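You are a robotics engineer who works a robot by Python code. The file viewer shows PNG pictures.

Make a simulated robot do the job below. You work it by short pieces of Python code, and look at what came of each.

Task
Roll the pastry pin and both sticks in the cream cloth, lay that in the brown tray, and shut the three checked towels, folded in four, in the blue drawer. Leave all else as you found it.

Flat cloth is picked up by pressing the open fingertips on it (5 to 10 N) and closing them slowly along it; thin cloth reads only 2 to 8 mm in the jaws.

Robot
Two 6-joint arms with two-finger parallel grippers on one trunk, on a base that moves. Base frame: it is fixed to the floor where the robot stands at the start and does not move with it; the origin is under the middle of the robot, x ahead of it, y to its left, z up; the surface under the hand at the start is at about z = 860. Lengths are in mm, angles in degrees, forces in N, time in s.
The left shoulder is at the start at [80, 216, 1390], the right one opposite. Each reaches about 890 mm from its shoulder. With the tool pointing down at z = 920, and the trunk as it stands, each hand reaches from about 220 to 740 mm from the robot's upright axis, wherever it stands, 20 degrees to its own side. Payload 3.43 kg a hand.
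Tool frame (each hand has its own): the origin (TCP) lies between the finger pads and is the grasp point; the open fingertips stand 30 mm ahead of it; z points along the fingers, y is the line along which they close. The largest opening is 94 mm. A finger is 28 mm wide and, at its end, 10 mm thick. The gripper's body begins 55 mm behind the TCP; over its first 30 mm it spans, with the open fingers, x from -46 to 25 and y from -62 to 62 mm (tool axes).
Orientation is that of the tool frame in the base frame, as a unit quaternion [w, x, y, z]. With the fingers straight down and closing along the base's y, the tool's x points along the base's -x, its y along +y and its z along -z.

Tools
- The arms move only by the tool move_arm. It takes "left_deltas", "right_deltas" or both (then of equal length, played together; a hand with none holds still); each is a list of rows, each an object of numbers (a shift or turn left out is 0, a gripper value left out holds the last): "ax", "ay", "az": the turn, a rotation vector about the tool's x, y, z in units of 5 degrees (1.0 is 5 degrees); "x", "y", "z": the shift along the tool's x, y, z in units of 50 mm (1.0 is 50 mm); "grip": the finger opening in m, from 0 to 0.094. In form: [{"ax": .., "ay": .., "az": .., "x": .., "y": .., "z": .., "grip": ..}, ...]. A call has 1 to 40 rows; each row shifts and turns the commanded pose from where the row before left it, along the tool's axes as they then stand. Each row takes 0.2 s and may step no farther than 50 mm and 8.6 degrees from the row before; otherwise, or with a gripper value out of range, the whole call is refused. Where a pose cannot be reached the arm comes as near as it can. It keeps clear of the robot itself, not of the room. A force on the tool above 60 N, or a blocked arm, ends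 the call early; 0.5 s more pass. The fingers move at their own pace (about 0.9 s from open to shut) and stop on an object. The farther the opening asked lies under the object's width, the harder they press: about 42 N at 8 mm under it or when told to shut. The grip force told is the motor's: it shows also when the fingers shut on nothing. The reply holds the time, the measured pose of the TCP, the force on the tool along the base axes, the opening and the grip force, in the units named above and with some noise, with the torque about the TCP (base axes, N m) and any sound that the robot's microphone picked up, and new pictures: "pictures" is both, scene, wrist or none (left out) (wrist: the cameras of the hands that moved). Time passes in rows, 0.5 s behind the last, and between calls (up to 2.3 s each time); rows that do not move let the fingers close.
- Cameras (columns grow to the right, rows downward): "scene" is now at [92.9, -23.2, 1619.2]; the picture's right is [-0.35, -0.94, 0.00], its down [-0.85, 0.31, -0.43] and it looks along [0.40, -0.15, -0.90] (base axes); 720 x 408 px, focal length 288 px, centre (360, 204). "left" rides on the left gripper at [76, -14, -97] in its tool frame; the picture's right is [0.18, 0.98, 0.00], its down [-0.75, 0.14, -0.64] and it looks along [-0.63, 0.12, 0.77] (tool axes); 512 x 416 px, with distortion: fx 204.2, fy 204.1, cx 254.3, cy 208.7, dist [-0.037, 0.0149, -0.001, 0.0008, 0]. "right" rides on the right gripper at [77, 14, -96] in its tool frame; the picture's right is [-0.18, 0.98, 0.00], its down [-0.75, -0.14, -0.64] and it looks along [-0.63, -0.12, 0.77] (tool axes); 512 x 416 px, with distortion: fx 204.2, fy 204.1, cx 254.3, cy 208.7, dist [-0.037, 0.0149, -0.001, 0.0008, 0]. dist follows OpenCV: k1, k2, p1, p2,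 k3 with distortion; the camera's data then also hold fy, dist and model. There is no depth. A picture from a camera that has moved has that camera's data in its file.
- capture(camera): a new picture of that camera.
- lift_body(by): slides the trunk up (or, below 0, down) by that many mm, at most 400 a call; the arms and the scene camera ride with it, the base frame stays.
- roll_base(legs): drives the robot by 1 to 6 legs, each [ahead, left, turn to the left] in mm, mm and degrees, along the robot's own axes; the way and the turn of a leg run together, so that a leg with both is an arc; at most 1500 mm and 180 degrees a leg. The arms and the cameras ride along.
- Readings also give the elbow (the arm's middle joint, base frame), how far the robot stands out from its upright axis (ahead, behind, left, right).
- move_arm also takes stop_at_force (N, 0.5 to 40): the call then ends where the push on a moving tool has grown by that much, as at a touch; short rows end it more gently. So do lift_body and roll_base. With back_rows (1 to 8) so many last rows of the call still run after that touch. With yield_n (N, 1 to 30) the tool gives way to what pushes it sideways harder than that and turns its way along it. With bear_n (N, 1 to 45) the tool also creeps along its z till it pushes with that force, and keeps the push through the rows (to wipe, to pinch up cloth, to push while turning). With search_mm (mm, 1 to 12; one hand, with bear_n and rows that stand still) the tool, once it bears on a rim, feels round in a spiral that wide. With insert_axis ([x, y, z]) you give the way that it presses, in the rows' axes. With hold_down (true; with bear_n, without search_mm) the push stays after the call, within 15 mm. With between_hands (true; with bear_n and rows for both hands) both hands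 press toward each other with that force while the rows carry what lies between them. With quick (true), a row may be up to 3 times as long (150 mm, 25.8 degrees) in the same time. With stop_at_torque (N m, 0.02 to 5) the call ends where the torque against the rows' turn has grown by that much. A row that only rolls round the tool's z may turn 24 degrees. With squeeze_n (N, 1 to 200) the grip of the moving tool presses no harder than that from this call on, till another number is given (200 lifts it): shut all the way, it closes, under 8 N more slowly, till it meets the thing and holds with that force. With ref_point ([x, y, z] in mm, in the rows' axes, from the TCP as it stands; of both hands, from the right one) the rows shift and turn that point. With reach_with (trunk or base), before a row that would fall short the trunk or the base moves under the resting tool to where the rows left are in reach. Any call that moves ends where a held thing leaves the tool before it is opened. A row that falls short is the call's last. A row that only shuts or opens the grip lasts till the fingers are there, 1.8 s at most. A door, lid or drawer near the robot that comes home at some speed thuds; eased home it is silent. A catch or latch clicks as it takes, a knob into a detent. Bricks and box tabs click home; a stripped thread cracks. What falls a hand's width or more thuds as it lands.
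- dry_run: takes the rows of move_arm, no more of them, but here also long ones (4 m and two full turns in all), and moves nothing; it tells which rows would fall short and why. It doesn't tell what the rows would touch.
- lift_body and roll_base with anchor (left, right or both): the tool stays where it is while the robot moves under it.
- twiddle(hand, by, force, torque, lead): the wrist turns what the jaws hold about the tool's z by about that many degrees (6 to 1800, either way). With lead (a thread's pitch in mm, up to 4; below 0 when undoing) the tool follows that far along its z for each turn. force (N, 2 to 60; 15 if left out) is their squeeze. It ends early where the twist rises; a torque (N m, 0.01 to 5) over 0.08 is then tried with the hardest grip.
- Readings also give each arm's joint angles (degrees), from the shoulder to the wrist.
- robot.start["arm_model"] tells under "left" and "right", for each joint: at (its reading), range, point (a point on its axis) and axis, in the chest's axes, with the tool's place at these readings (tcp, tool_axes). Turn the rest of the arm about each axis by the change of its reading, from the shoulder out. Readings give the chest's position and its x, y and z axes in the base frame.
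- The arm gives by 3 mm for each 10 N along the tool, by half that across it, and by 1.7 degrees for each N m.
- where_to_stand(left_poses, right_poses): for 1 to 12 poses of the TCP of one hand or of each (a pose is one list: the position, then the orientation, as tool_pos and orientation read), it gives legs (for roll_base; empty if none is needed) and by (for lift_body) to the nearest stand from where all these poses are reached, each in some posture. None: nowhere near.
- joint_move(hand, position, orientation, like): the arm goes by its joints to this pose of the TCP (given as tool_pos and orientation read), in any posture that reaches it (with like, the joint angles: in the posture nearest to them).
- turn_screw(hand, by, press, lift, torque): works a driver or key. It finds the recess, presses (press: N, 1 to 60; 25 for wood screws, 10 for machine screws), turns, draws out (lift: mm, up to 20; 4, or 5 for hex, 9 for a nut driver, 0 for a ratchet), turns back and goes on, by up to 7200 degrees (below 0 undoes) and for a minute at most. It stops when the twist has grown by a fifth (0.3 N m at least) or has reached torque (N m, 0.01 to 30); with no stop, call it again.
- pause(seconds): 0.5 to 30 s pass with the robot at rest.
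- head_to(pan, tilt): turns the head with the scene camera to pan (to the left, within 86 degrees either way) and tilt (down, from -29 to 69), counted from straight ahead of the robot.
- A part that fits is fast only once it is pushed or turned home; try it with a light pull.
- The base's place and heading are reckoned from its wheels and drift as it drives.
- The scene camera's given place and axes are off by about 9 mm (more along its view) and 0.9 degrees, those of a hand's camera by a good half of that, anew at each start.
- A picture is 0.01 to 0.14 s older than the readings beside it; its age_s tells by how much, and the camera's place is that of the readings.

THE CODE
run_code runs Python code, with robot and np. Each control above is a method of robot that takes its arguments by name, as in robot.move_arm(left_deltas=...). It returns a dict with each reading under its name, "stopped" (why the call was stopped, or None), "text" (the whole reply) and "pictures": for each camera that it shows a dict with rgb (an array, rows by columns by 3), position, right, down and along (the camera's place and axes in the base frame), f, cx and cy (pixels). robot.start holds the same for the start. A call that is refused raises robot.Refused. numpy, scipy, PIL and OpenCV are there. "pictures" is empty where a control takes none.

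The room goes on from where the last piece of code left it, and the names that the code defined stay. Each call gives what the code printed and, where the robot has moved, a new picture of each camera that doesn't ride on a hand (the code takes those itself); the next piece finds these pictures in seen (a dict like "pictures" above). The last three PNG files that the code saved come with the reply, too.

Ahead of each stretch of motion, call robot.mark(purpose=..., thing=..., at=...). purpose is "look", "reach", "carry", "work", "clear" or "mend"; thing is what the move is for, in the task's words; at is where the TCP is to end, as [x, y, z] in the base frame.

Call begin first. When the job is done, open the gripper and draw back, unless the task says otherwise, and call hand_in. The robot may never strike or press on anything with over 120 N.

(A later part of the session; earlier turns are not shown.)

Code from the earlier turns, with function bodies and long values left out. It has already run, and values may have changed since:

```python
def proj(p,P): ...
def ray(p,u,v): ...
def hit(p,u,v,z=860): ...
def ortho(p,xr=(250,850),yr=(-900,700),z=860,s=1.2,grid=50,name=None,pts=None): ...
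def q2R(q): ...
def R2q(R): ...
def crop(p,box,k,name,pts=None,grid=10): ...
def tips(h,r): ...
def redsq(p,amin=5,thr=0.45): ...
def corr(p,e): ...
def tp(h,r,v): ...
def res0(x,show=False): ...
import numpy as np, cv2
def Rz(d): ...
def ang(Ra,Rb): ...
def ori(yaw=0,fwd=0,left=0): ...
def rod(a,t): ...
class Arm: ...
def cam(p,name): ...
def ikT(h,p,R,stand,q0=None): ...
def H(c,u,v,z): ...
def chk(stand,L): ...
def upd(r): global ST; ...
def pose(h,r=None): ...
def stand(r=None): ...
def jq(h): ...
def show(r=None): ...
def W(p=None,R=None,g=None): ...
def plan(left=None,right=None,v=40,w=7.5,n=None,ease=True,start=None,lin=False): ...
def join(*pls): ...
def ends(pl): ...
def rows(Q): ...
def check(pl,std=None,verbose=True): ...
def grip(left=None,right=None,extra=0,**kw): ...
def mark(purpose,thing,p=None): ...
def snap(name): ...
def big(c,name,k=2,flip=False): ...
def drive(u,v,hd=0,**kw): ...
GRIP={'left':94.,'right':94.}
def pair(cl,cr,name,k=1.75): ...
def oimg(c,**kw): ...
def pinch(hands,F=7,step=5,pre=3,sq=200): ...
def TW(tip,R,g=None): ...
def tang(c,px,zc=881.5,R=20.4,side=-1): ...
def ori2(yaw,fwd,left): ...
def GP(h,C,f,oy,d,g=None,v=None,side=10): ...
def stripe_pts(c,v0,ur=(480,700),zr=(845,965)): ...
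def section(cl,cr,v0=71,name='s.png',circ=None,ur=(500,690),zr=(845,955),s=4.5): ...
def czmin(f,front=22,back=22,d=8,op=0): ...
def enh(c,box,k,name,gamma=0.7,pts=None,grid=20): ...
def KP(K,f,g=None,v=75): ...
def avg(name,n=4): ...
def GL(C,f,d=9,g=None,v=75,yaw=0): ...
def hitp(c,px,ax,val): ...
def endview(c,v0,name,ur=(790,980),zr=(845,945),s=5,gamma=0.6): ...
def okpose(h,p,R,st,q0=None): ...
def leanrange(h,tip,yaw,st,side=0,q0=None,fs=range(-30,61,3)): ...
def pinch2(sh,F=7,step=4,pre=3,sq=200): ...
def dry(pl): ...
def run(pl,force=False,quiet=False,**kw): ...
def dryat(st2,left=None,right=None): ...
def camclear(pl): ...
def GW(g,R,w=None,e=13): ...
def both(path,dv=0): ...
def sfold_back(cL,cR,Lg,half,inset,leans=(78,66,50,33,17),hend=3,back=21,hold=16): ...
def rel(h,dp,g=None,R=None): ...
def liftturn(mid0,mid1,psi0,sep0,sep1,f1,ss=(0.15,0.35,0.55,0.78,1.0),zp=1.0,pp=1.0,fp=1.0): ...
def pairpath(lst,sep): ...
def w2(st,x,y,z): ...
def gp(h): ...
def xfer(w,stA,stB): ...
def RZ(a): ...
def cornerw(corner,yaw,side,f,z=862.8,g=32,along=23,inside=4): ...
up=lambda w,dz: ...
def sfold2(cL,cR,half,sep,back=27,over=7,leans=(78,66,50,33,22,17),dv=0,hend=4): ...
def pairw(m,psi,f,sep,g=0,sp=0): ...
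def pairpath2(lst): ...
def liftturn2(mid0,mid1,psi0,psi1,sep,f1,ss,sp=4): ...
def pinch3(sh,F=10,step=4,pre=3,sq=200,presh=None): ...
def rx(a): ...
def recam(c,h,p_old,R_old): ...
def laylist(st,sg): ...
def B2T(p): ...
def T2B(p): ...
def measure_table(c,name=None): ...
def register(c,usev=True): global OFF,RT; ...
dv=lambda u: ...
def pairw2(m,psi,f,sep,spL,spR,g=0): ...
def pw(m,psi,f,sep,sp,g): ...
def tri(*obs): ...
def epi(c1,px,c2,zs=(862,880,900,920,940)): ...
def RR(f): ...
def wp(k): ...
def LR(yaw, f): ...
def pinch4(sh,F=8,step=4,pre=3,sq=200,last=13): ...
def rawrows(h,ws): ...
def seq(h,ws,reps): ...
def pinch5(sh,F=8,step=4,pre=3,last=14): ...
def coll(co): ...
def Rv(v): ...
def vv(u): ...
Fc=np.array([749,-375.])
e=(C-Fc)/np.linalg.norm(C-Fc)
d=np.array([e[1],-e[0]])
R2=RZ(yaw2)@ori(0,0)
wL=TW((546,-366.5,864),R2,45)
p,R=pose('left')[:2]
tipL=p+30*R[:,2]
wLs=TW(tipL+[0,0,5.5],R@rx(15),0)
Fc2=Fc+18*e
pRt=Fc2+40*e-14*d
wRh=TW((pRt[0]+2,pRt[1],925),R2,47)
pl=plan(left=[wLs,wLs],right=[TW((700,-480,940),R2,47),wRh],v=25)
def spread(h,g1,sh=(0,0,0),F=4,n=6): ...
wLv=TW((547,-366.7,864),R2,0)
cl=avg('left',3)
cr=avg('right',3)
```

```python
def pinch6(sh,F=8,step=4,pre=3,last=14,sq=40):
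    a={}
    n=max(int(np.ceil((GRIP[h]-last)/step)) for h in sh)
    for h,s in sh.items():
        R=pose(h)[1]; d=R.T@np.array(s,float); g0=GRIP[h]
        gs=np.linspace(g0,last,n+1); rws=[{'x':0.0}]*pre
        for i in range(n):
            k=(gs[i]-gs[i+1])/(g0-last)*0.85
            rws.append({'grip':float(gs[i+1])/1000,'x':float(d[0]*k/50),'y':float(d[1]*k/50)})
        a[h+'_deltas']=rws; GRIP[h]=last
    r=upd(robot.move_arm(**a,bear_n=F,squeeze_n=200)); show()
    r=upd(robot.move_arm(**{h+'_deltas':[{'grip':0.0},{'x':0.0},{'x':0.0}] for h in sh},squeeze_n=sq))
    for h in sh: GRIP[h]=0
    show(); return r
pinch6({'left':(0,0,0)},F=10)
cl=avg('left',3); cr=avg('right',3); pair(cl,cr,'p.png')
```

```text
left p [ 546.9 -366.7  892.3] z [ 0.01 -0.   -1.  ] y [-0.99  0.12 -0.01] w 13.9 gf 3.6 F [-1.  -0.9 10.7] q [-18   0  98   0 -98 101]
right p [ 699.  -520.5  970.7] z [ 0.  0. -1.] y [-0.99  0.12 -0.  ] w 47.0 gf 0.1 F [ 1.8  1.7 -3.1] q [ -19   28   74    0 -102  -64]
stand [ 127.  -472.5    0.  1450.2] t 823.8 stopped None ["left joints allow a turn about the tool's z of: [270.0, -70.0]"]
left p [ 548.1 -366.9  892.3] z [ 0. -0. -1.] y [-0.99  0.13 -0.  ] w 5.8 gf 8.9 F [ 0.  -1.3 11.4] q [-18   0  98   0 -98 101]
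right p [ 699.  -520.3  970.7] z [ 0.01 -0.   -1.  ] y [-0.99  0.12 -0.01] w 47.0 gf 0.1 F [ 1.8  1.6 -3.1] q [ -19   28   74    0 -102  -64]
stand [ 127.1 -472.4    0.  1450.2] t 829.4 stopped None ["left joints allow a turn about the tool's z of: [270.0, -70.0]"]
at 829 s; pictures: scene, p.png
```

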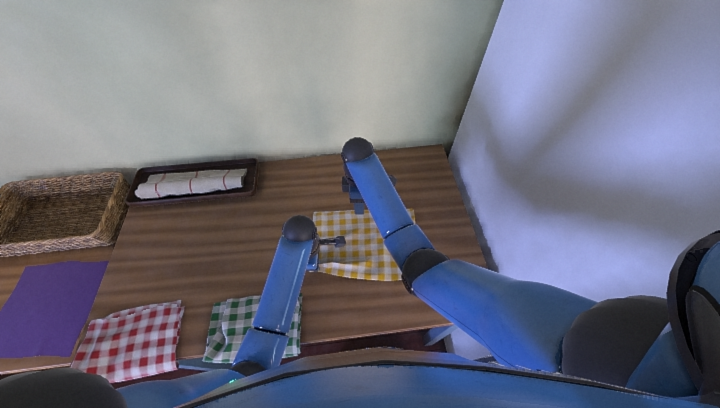

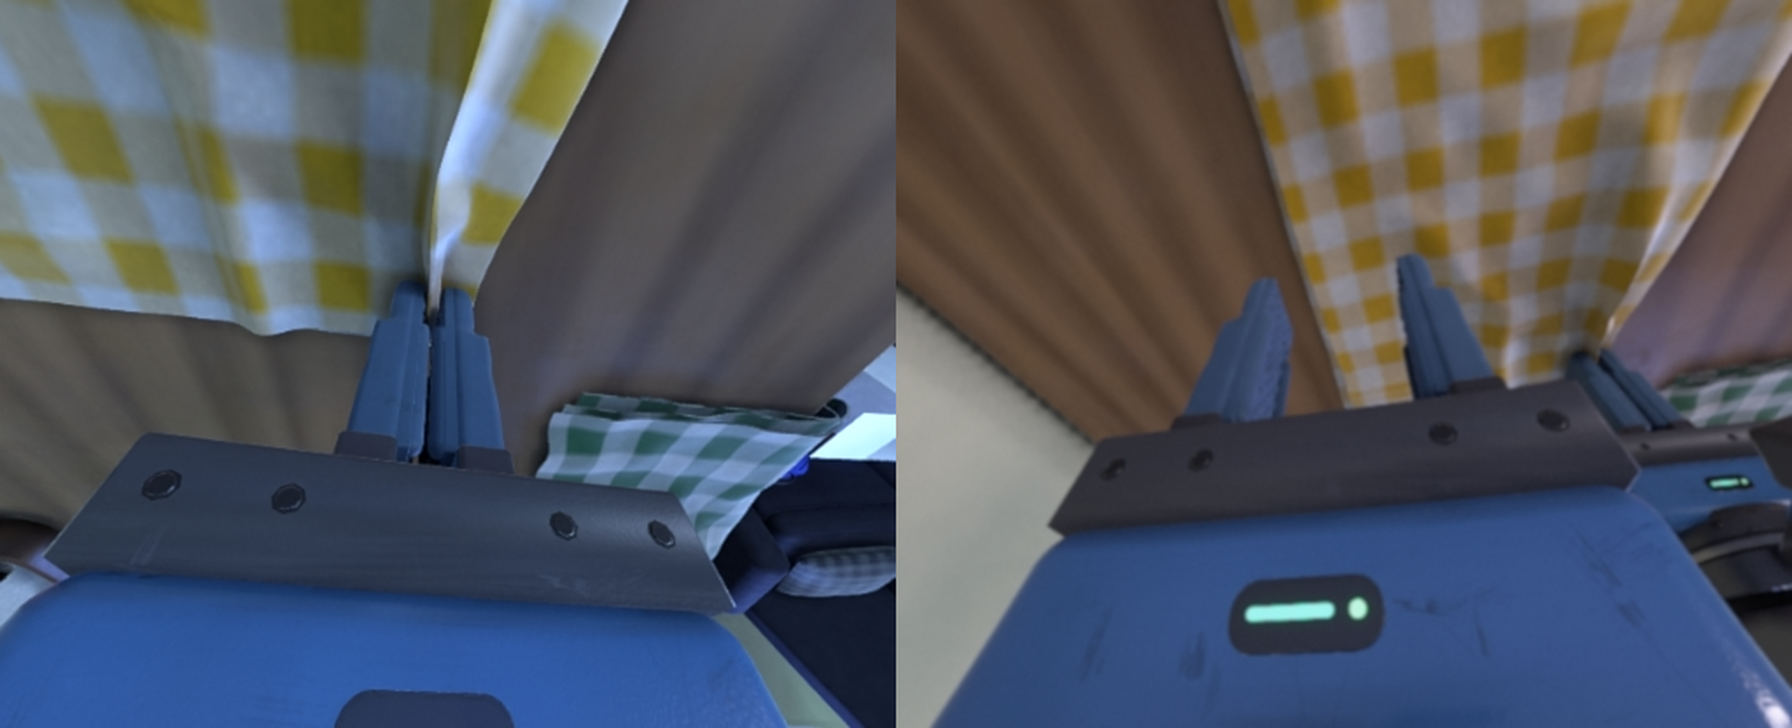

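```python
r=upd(robot.move_arm(left_deltas=[{'x':0.0,'grip':0.0},{'x':0.0},{'x':0.0}],squeeze_n=200)); show()
print(r['text'][:300]); print(r['text'][-300:])
cl=avg('left',3); big(cl,'l.png',2)
```

```text
left p [ 548.1 -366.9  892.3] z [ 0. -0. -1.] y [-0.99  0.13 -0.  ] w 5.8 gf 9.2 F [-0.1 -1.3 11.5] q [-18   0  98   0 -98 101]
right p [ 699.  -520.3  970.7] z [ 0.01 -0.   -1.  ] y [-0.99  0.12 -0.01] w 47.0 gf 0.2 F [ 1.9  1.5 -3. ] q [ -19   28   74    0 -102  -64]
stand [ 127.1 -472.4    0.  1450.2] t 830.1 stopped None ["left joints allow a turn about the tool's z of: [270.0, -70.0]"]
clock: 830.1
left_tool_pos: [605.7, -290.0, 892.3]
left_orientation: [0.001, -0.705, 0.71, -0.001]
left_ft_force: [0.1, -1.3, 11.5]
left_mean force: [0.18, -1.3, 11.39]
left_moment: [0.14, 0.04, 0.07]
left_width: 5.8
left_gripper_force: 9.2
left_joint angles: [-18.0, 0.1, 0.0, 98.2, 0.0, -98.1, 100.
70.0, -70.0]
trunk travel left (down, up): [-782.0, 58.0]
robot x, y, heading: [198.5, -443.0, 7.1]
stands out: [620.0, 370.0, 340.0, 350.0]
chest position: [200.2, -445.0, 1450.2]
chest axes: [[0.9928, 0.1195, 0.0008], [-0.1195, 0.9928, 0.0003], [-0.0007, -0.0004, 1.0]]
head pan, tilt: [-8.1, 57.1]
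at 830 s; pictures: scene, l.png
```

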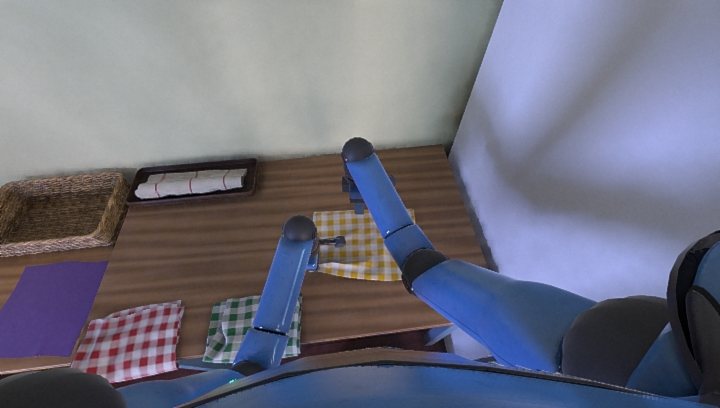

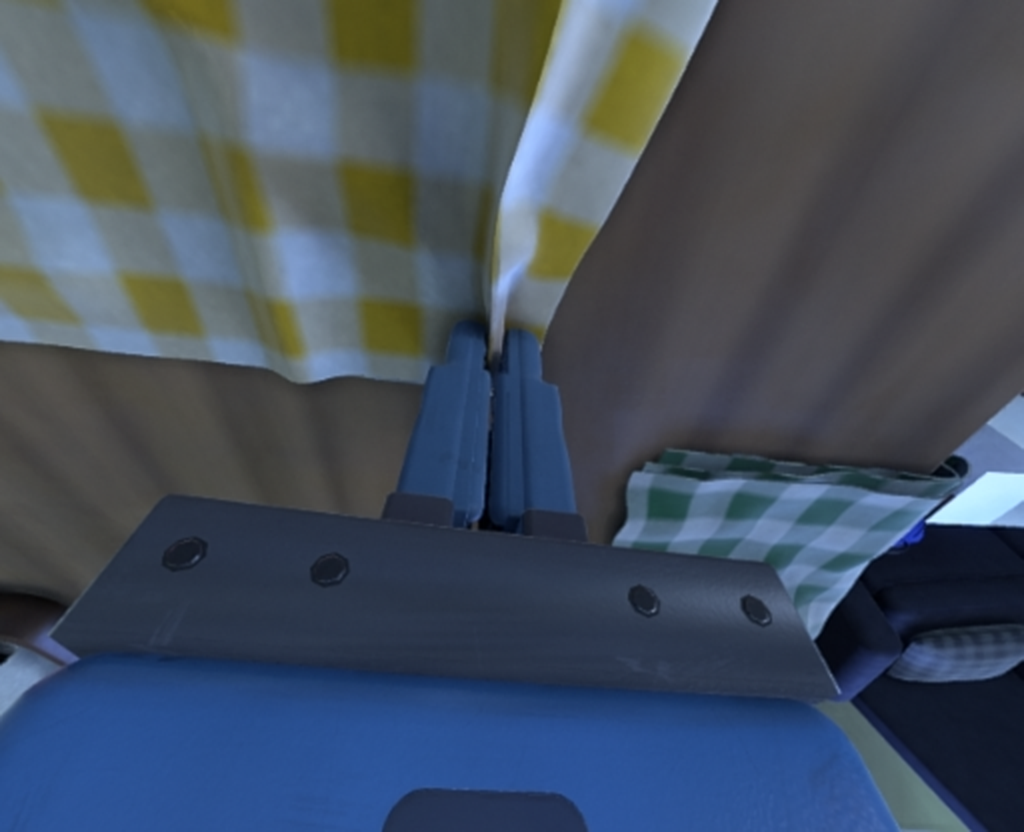

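```python
p,R=pose('left')[:2]; tipL=p+30*R[:,2]; print(tipL)
wLs=TW(tipL+[0,0,8.5],R@rx(15),0)
mark('reach','yellow checked towel',(pRt[0],pRt[1],893))
wRh=TW((pRt[0]+2,pRt[1],925),R2,47)
pl={'left':seq('left',[TW(tipL+[0,0,6],R,0),wLs,wLs],[2,4,3]),'right':seq('right',[TW((700,-515,940),R2,47),TW((698,-450,935),R2,47),wRh],[2,4,3])}
run(pl)
cr=avg('right',4); big(cr,'r.png',2)
_=ortho(cr,(560,780),(-500,-300),z=863,name='o.png',s=5,grid=20)
```

```text
[ 548.22165116 -366.89813253  862.30011986]
 check left rows 9 err 0.0@2 min [-20.  -9.  98.  -3. -99. 101.] max [-18.   0. 108.  -0. -84. 103.] dq 4 elbow zmin 1086 lowest 862.3
 check right rows 9 err 0.0@2 min [ -32.   28.   53.   -0. -102.  -64.] max [-19.  39.  74.   0. -91. -51.] dq 5 elbow zmin 1146 lowest 925.0
left p [ 539.5 -365.   895.2] z [ 0.26 -0.04 -0.97] y [-0.96  0.11 -0.26] w 5.0 gf 6.5 F [ 1.4 -1.2 -0.4] q [-20  -9 107  -3 -83 103]
right p [ 692.3 -380.7  955.2] z [ 0. -0. -1.] y [-0.99  0.12 -0.  ] w 47.0 gf 0.1 F [ 0.6  0.8 -1.2] q [-32  38  53   0 -91 -50]
stand [ 128.1 -471.3    0.  1450.2] t 832.4 stopped None ["left joints allow a turn about the tool's z of: [270.0, -70.0]", "right joints allow a turn about the tool's z of: [220.0, -120.0]"]
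at 832 s; pictures: scene, r.png, o.png
```

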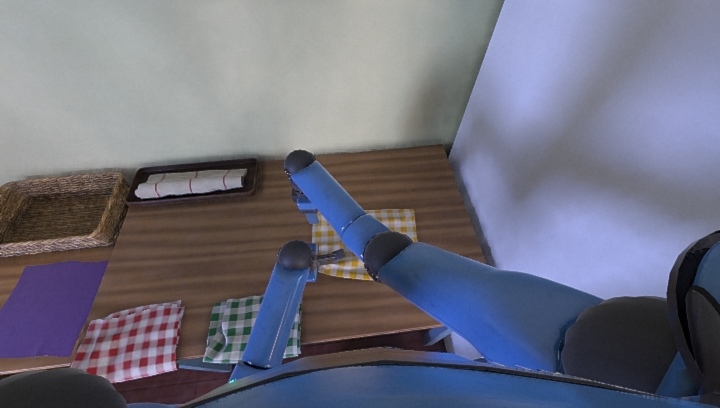

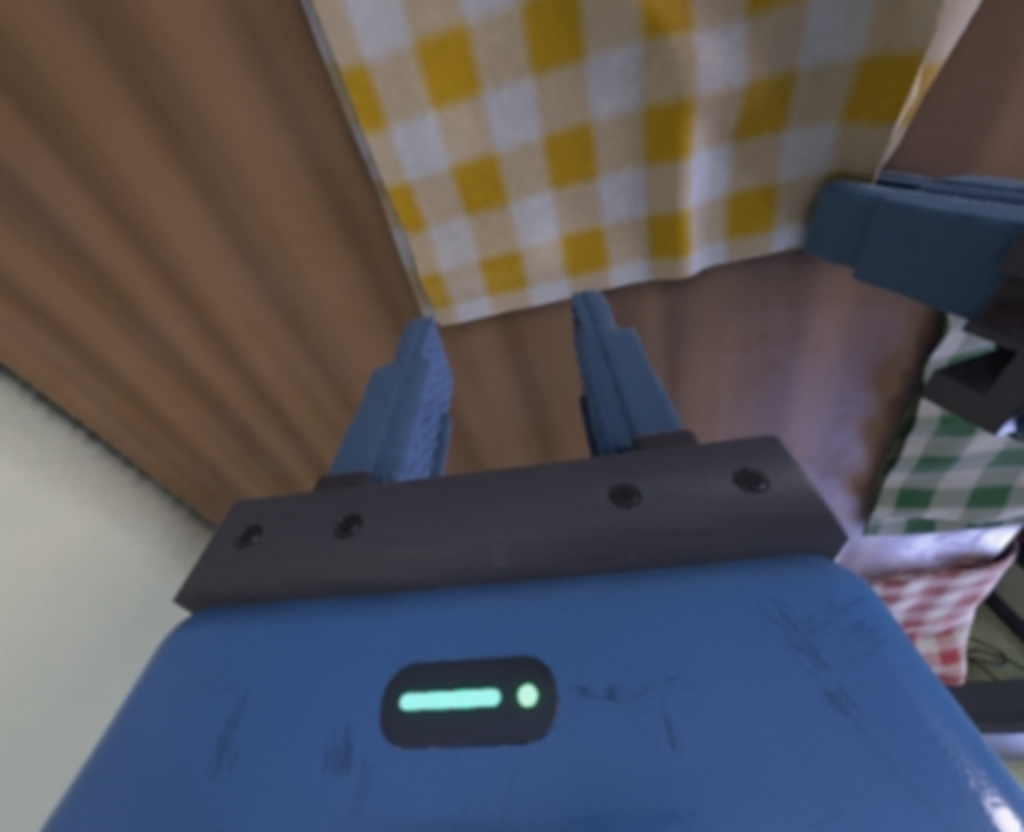

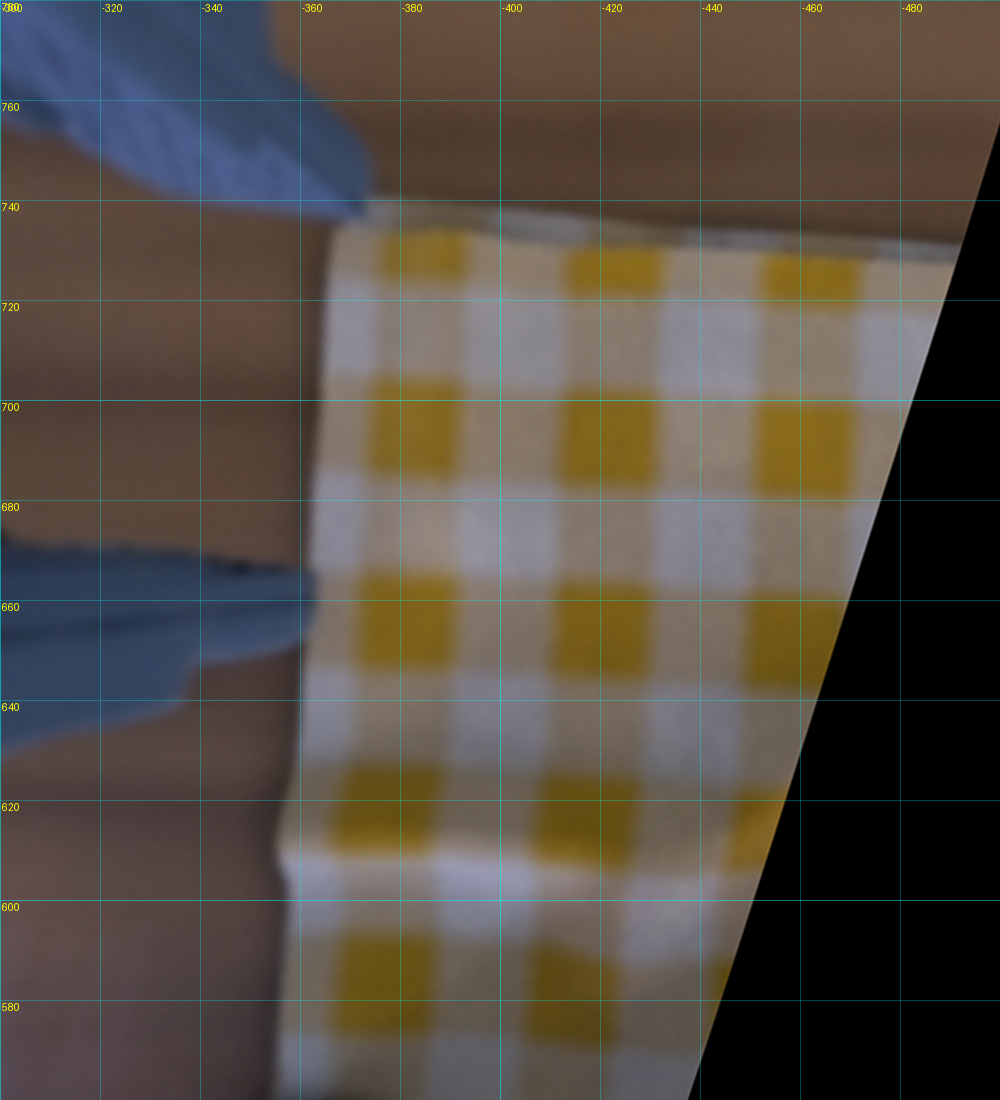

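```python
r=upd(robot.move_arm(left_deltas=[{'grip':0.004},{'grip':0.0},{'x':0.0}])); GRIP['left']=0; show()
cl=avg('left',3); big(cl,'l.png',2)
```

```text
left p [ 539.7 -365.4  895.1] z [ 0.26 -0.04 -0.97] y [-0.96  0.11 -0.26] w 5.0 gf 6.4 F [ 1.3 -1.3 -0.2] q [-20  -9 107  -3 -83 103]
right p [ 692.7 -381.2  954.8] z [ 0. -0. -1.] y [-0.99  0.12 -0.  ] w 47.0 gf 0.0 F [ 0.8  1.1 -1.5] q [-32  38  53   0 -91 -50]
stand [ 128.2 -471.9    0.  1450.2] t 837.9 stopped None ["left joints allow a turn about the tool's z of: [270.0, -70.0]"]
at 838 s; pictures: scene, l.png
```

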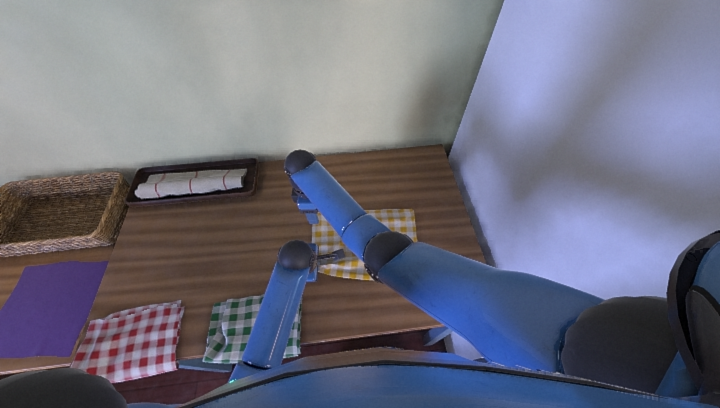

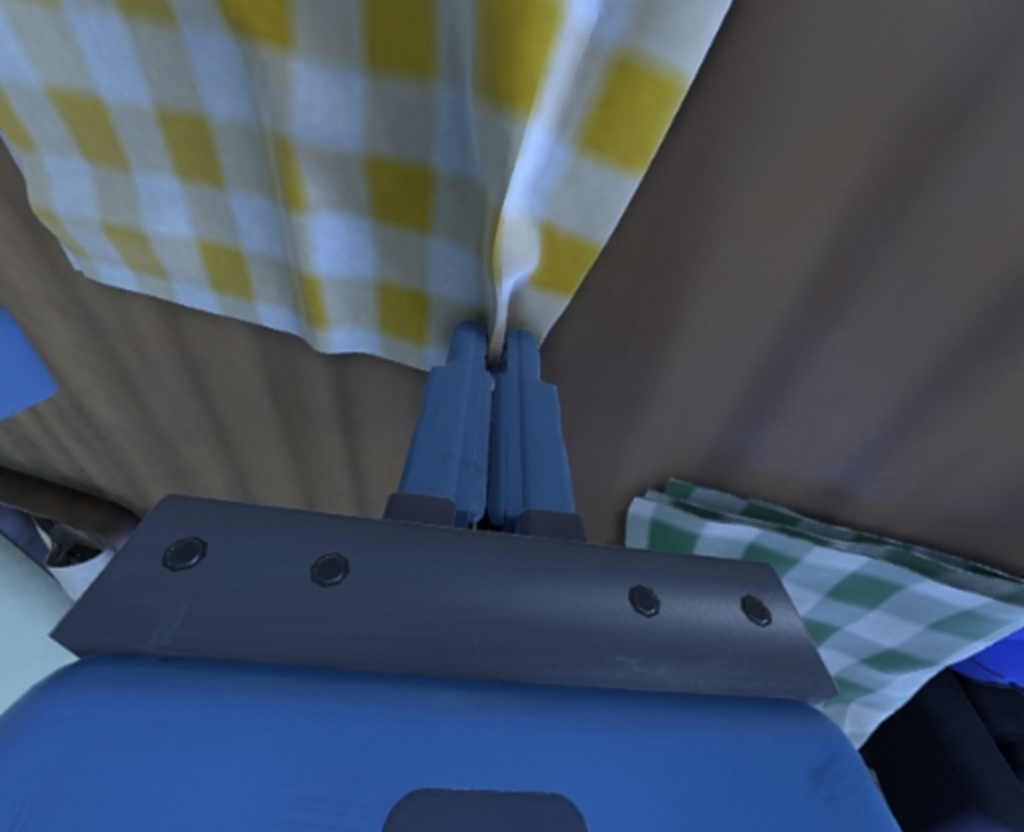

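```python
def pinchfast(h,sh,F=11):
    r=upd(robot.move_arm(**{h+'_deltas':[{'x':0.0}]*4},bear_n=F,squeeze_n=200)); show()
    R=pose(h)[1]; dd=R.T@np.array(sh,float)
    rws=[{'grip':0.0,'x':float(dd[0]*k/50),'y':float(dd[1]*k/50)} for k in (0.4,0.4,0.2)]+[{'x':0.0}]*2
    r=upd(robot.move_arm(**{h+'_deltas':rws})); GRIP[h]=0; show()
yaw3=84.5; R3=RZ(yaw3)@ori(0,0); e3=RZ(yaw3)@[0,1,0]; d3=RZ(yaw3)@[1,0,0]
pR=np.array([735,-366,864])+39*e3-15*d3; print(pR)
wR=TW(pR,R3,47)
run(plan(right=[up(wR,22),wR],v=20))
pinchfast('right',18*e3,F=11)
cl=avg('left',3); cr=avg('right',3); pair(cl,cr,'p.png')
```

```text
[ 694.74186198 -377.19295863  864.        ]
 check right rows 5 err 0.1@4 min [-32.  38.  30.  -0. -91. -52.] max [-32.  44.  53.   0. -75. -51.] dq 6 elbow zmin 1190 lowest 864.0
left p [ 539.7 -365.4  895.1] z [ 0.26 -0.04 -0.97] y [-0.96  0.11 -0.26] w 5.0 gf 5.8 F [ 1.  -1.1 -0.3] q [-20  -9 107  -3 -83 103]
right p [ 694.9 -377.1  893.9] z [-0.01  0.   -1.  ] y [-1.    0.1   0.01] w 47.0 gf 0.0 F [1.4 1.3 0.2] q [-32  45  30   0 -75 -52]
stand [ 128.3 -471.8    0.  1450.2] t 839.3 stopped None ["right joints allow a turn about the tool's z of: [220.0, -120.0]"]
left p [ 538.6 -365.9  895.4] z [ 0.26 -0.03 -0.97] y [-0.96  0.11 -0.26] w 5.0 gf 6.8 F [ 1.1 -0.  -0.4] q [-20  -9 107  -3 -83 103]
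right p [ 695.2 -376.9  892.4] z [-0.  0. -1.] y [-1.    0.09  0.  ] w 47.0 gf 0.0 F [-0.4 -0.7 11.9] q [-32  46  27   0 -73 -52]
stand [ 126.4 -472.7    0.  1450.2] t 840.3 stopped None ["right joints allow a turn about the tool's z of: [220.0, -120.0]"]
left p [ 538.9 -365.4  895.4] z [ 0.26 -0.04 -0.97] y [-0.96  0.11 -0.26] w 5.0 gf 6.5 F [-0.4 -0.3  0.4] q [-20  -9 107  -3 -83 103]
right p [ 678.3 -374.3  892.5] z [ 0.  0. -1.] y [-1.    0.09 -0.  ] w 8.4 gf 4.7 F [3.8 2.  7.5] q [-34  40  39   0 -79 -51]
stand [ 127.1 -471.9    0.  1450.2] t 841.8 stopped None ["right joints allow a turn about the tool's z of: [220.0, -120.0]"]
at 842 s; pictures: scene, p.png
```

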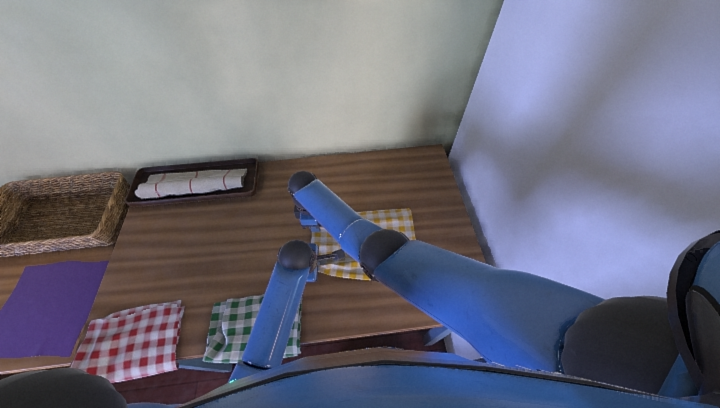

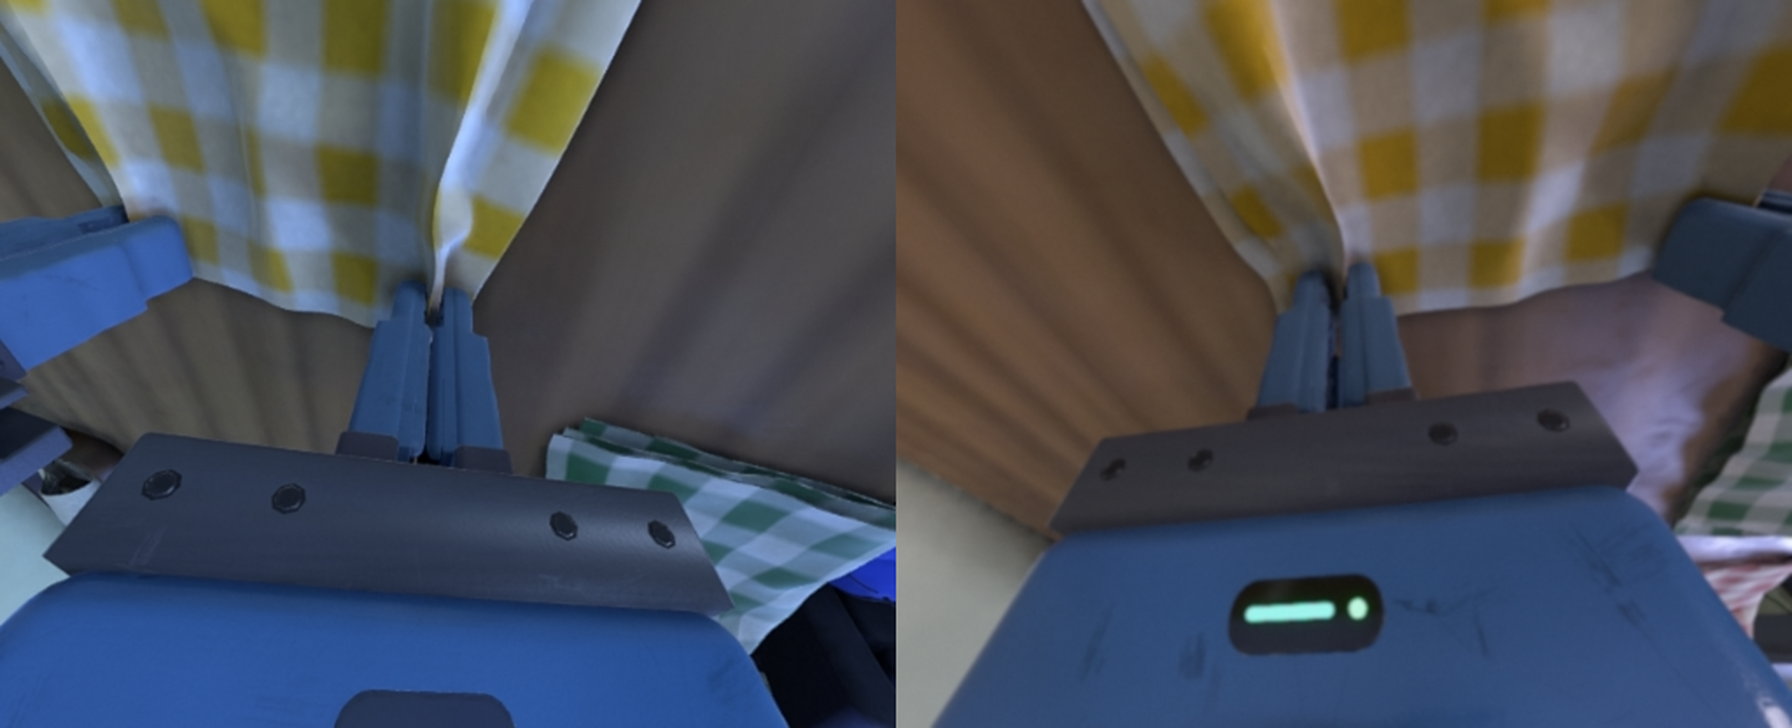

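```python
upd(robot.pause(seconds=1.0)); show()
cr=avg('right',3); big(cr,'r.png',2)
```

```text
left p [ 538.7 -365.5  895.5] z [ 0.26 -0.04 -0.97] y [-0.96  0.11 -0.26] w 5.0 gf 6.9 F [-0.1 -0.1  0.3] q [-20  -9 107  -3 -83 103]
right p [ 677.2 -374.5  892.5] z [ 0.    0.01 -1.  ] y [-1.    0.09 -0.  ] w 2.4 gf 41.7 F [1.4 2.2 8.7] q [-34  40  40   0 -79 -51]
stand [ 126.9 -472.     0.  1450.1] t 842.8 stopped None []
at 843 s; pictures: scene, r.png
```

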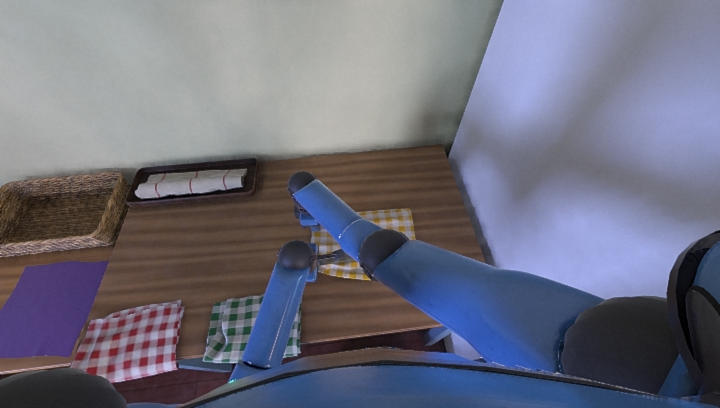

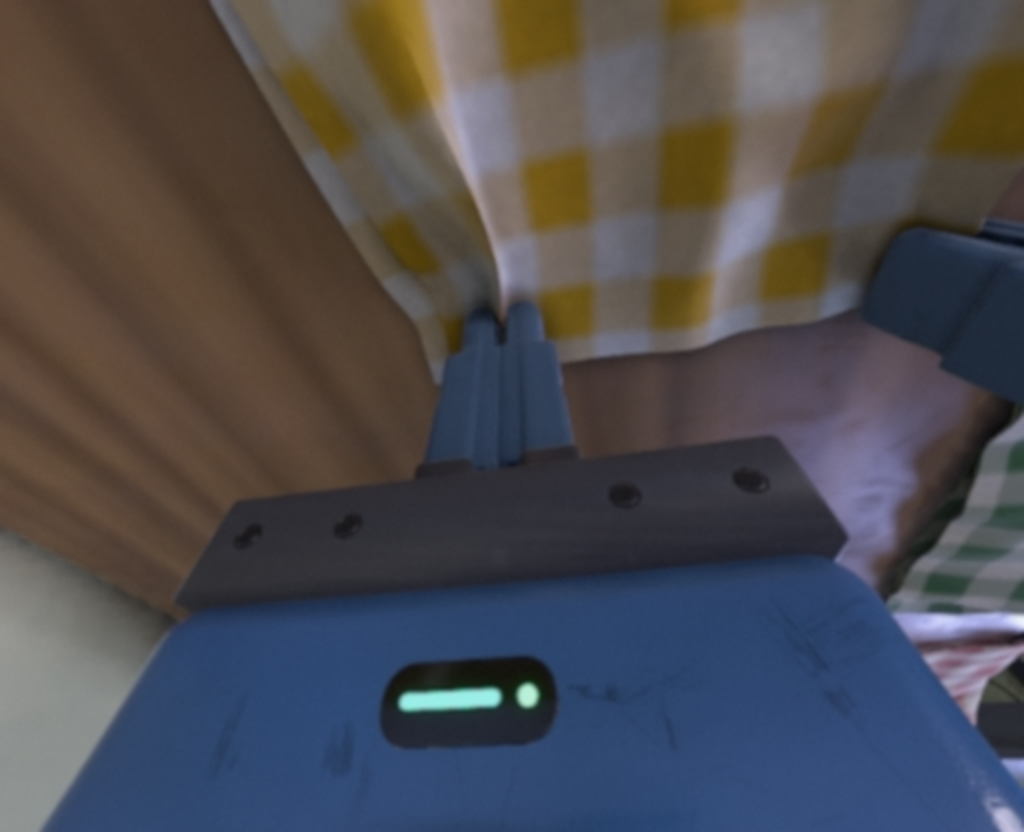

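```python
gL=gp('left'); gR=gp('right'); print(gL,gR,np.linalg.norm(gL-gR))
m=(gL+gR)/2; ee=(gL-gR); psi0=np.degrees(np.arctan2(-ee[0],ee[1])); sep2=np.linalg.norm(ee[:2]); print(m,psi0,sep2)
mark('work','yellow checked towel',(m[0],m[1],930))
w1=pairw2((m[0],m[1],m[2]+8),psi0-1,0,sep2-1,15,0)
w2_=pairw2((m[0],m[1]-5,m[2]+45),psi0-3,3,sep2-1,15,3)
pl=plan(left=[w1[0],w2_[0]],right=[w1[1],w2_[1]],v=12)
run(pl)
cl=avg('left',3); cr=avg('right',3); pair(cl,cr,'p.png')
```

```text
[ 544.92817186 -379.46282968  866.611144  ] [ 676.16502971 -387.3192399   862.42758534] 131.53835260006326
[ 610.54660079 -383.39103479  864.51936467] 86.57411354417646 131.471807022223
 check left rows 6 err 0.2@4 min [-23.  -9. 107.  -7. -92. 103.] max [-20.  -8. 114.  -3. -83. 106.] dq 2 elbow zmin 1086 lowest 863.9
 check right rows 6 err 0.1@6 min [-34.  36.  39.   0. -91. -53.] max [-31.  40.  54.   4. -79. -51.] dq 3 elbow zmin 1180 lowest 862.4
left p [ 539.8 -368.3  938.1] z [ 0.26  0.02 -0.96] y [-0.96  0.12 -0.26] w 5.0 gf 6.0 F [-0.7  0.7 -3.3] q [-23  -8 114  -7 -92 105]
right p [ 677.9 -385.6  934.9] z [-0.05  0.05 -1.  ] y [-0.99  0.11  0.06] w 2.4 gf 42.5 F [ 0.1  1.4 -3.2] q [-31  36  53   4 -90 -52]
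stand [ 128.2 -471.9    0.  1450.1] t 844.4 stopped None ["left joints allow a turn about the tool's z of: [270.0, -60.0]", "right joints allow a turn about the tool's z of: [220.0, -120.0]"]
at 844 s; pictures: scene, p.png
```

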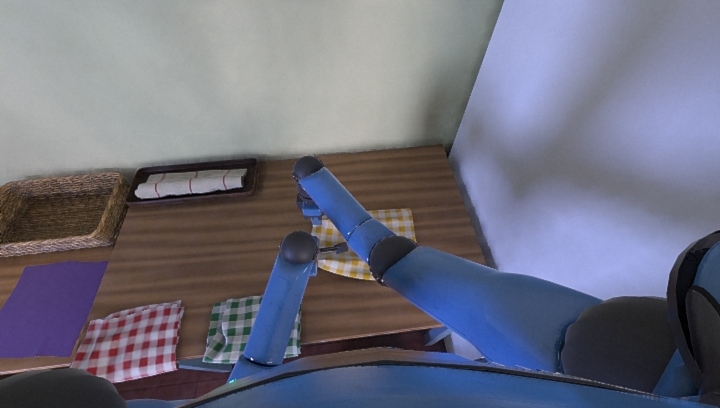

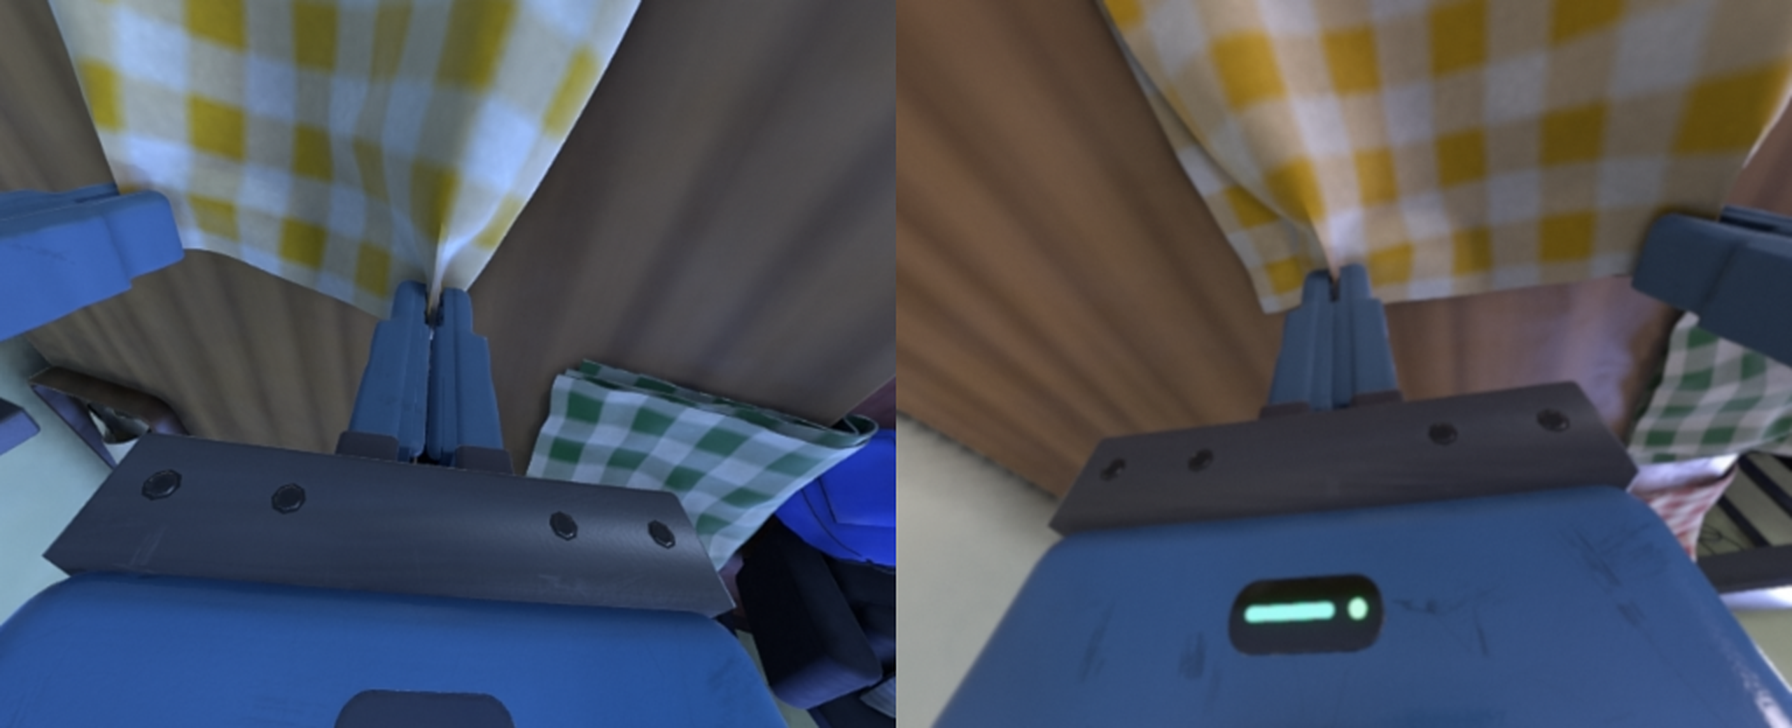

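```python
mark('mend','yellow checked towel',(690,-377,893))
wRb=TW((677,-374.5,864.5),R3,0)
wLb=TW(tipL+[0,0,7],R2@rx(15),0)
run(plan(left=[up(wLb,10),wLb],right=[up(wRb,10),wRb],v=14),quiet=True)
spread('right',47,-21*e3,F=4)
p=pose('right')[0]
wR=TW(np.array([p[0],p[1],864.5])+7*e3-2*d3,R3,60)
run({'right':seq('right',[rel('right',(0,0,9),47),up(wR,9),up(wR,9)],[2,2,1])},quiet=True); show()
cl=avg('left',3); cr=avg('right',4); pair(cl,cr,'p.png')
_=ortho(cr,(600,780),(-480,-320),z=863,name='o.png',s=6,grid=20)
```

```text
left p [ 540.1 -366.8  899.6] z [ 0.26 -0.03 -0.97] y [-0.96  0.12 -0.26] w 5.0 gf 5.9 F [0.2 1.9 0.6] q [-20  -9 108  -4 -84 103]
right p [ 697.4 -376.3  892.6] z [ 0.  0. -1.] y [-1.    0.09 -0.  ] w 46.3 gf 0.0 F [-1.7  2.7  4.7] q [-32  46  27   0 -73 -52]
stand [ 127.2 -471.9    0.  1450.2] t 847.6 stopped None ["right joints allow a turn about the tool's z of: [220.0, -120.0]"]
left p [ 540.7 -366.8  899.4] z [ 0.26 -0.03 -0.97] y [-0.96  0.12 -0.26] w 5.0 gf 6.0 F [0.3 1.7 0.5] q [-20  -9 108  -4 -84 103]
right p [ 689.7 -378.   901.1] z [ 0.   -0.01 -1.  ] y [-1.    0.09 -0.  ] w 59.5 gf 0.0 F [ 1.   1.6 -2.3] q [-33  42  37   0 -79 -52]
stand [ 128.2 -471.9    0.  1450.2] t 849.2 stopped None ["right joints allow a turn about the tool's z of: [220.0, -120.0]"]
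at 849 s; pictures: scene, p.png, o.png
```

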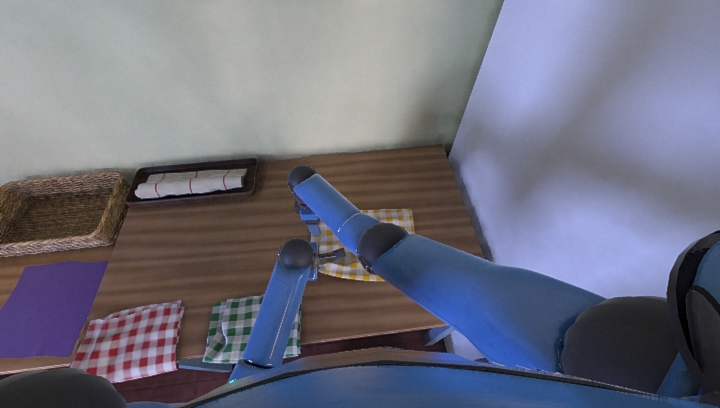

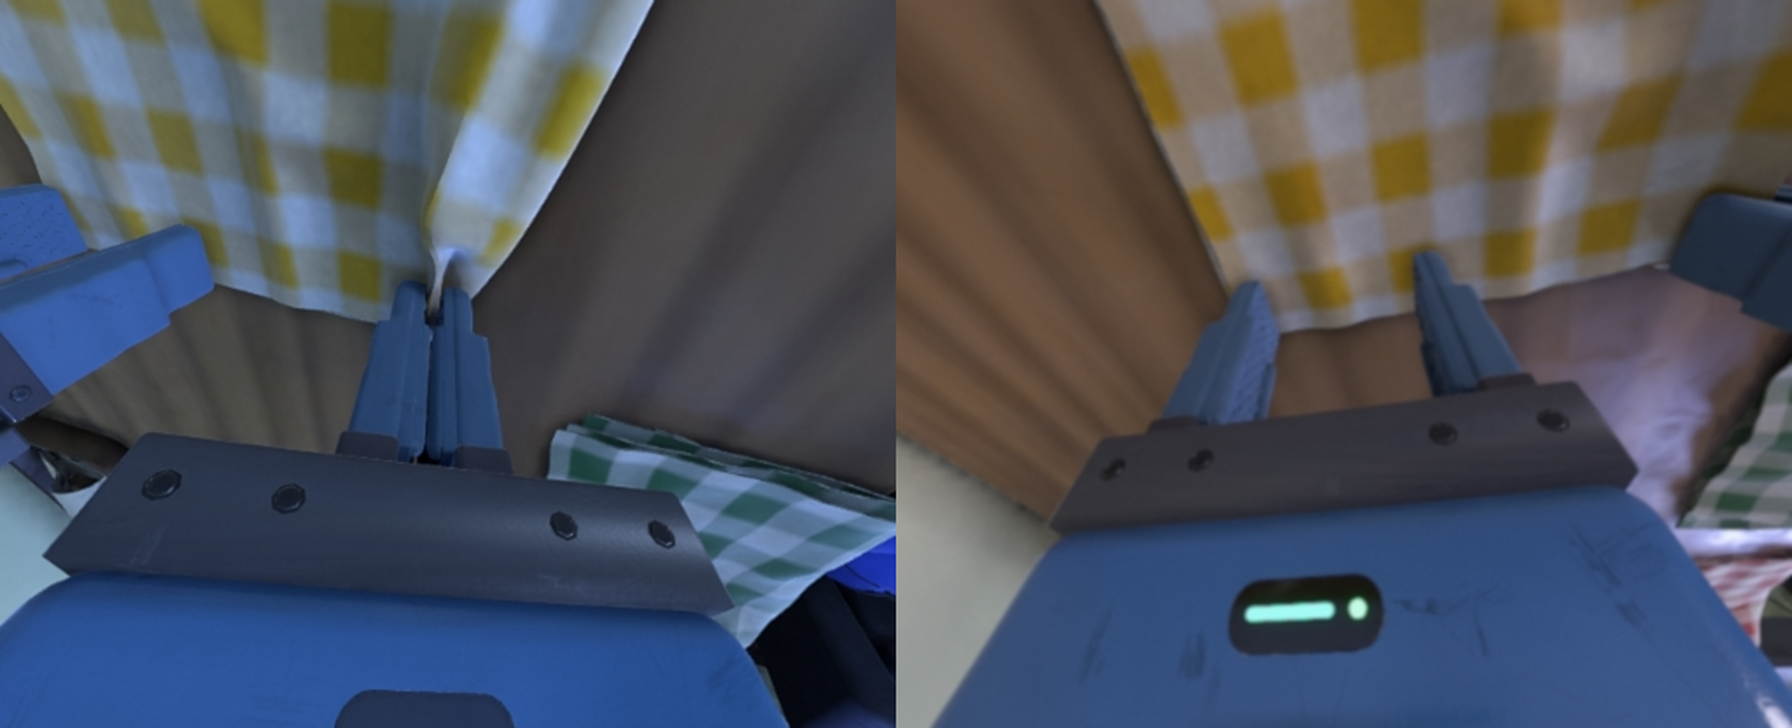

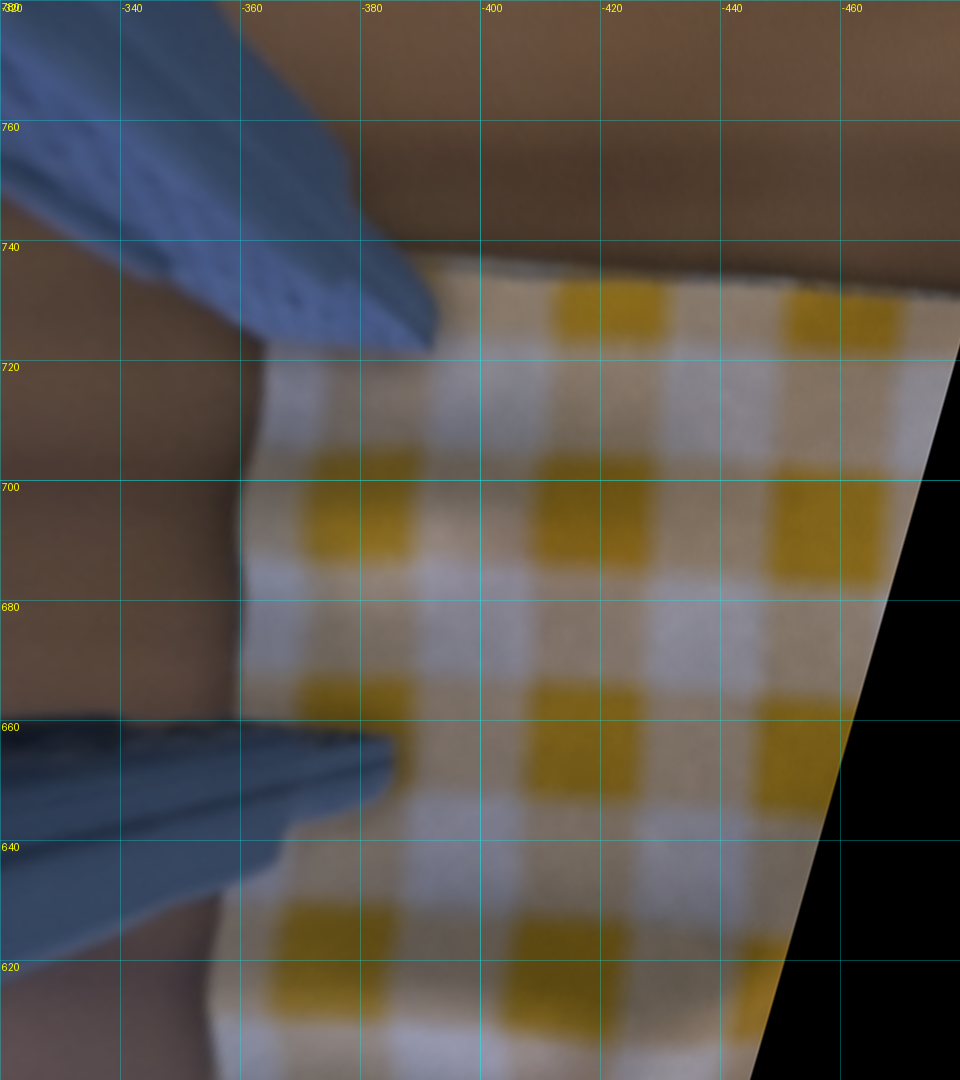

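```python
wR=TW((689,-378.5,864),R3,60)
run({'right':seq('right',[wR],[2])},quiet=True)
pinch4({'right':25*e3},F=12,step=5,pre=3,last=15)
upd(robot.pause(seconds=0.5)); show()
cl=avg('left',3); cr=avg('right',4); pair(cl,cr,'p.png')
```

```text
left p [ 539.9 -366.5  899.3] z [ 0.26 -0.03 -0.97] y [-0.96  0.12 -0.26] w 5.0 gf 6.5 F [ 1.3  1.9 -0.5] q [-20  -9 108  -4 -84 103]
right p [ 670.3 -374.9  892.3] z [ 0.01  0.01 -1.  ] y [-0.99  0.11 -0.  ] w 8.9 gf 41.1 F [ 2.3  1.2 12.1] q [-34  37  43   0 -80 -50]
stand [ 126.9 -472.3    0.  1450.2] t 853.3 stopped None ["right joints allow a turn about the tool's z of: [220.0, -120.0]"]
left p [ 539.9 -366.5  899.4] z [ 0.26 -0.03 -0.97] y [-0.96  0.12 -0.26] w 5.0 gf 6.1 F [ 1.2  1.9 -0.6] q [-20  -9 108  -4 -84 103]
right p [ 670.3 -374.9  892.3] z [ 0.01  0.01 -1.  ] y [-0.99  0.11 -0.  ] w 8.9 gf 40.9 F [ 2.5  1.2 12.3] q [-34  37  43   0 -80 -50]
stand [ 126.9 -472.2    0.  1450.2] t 853.8 stopped None []
at 854 s; pictures: scene, p.png
```

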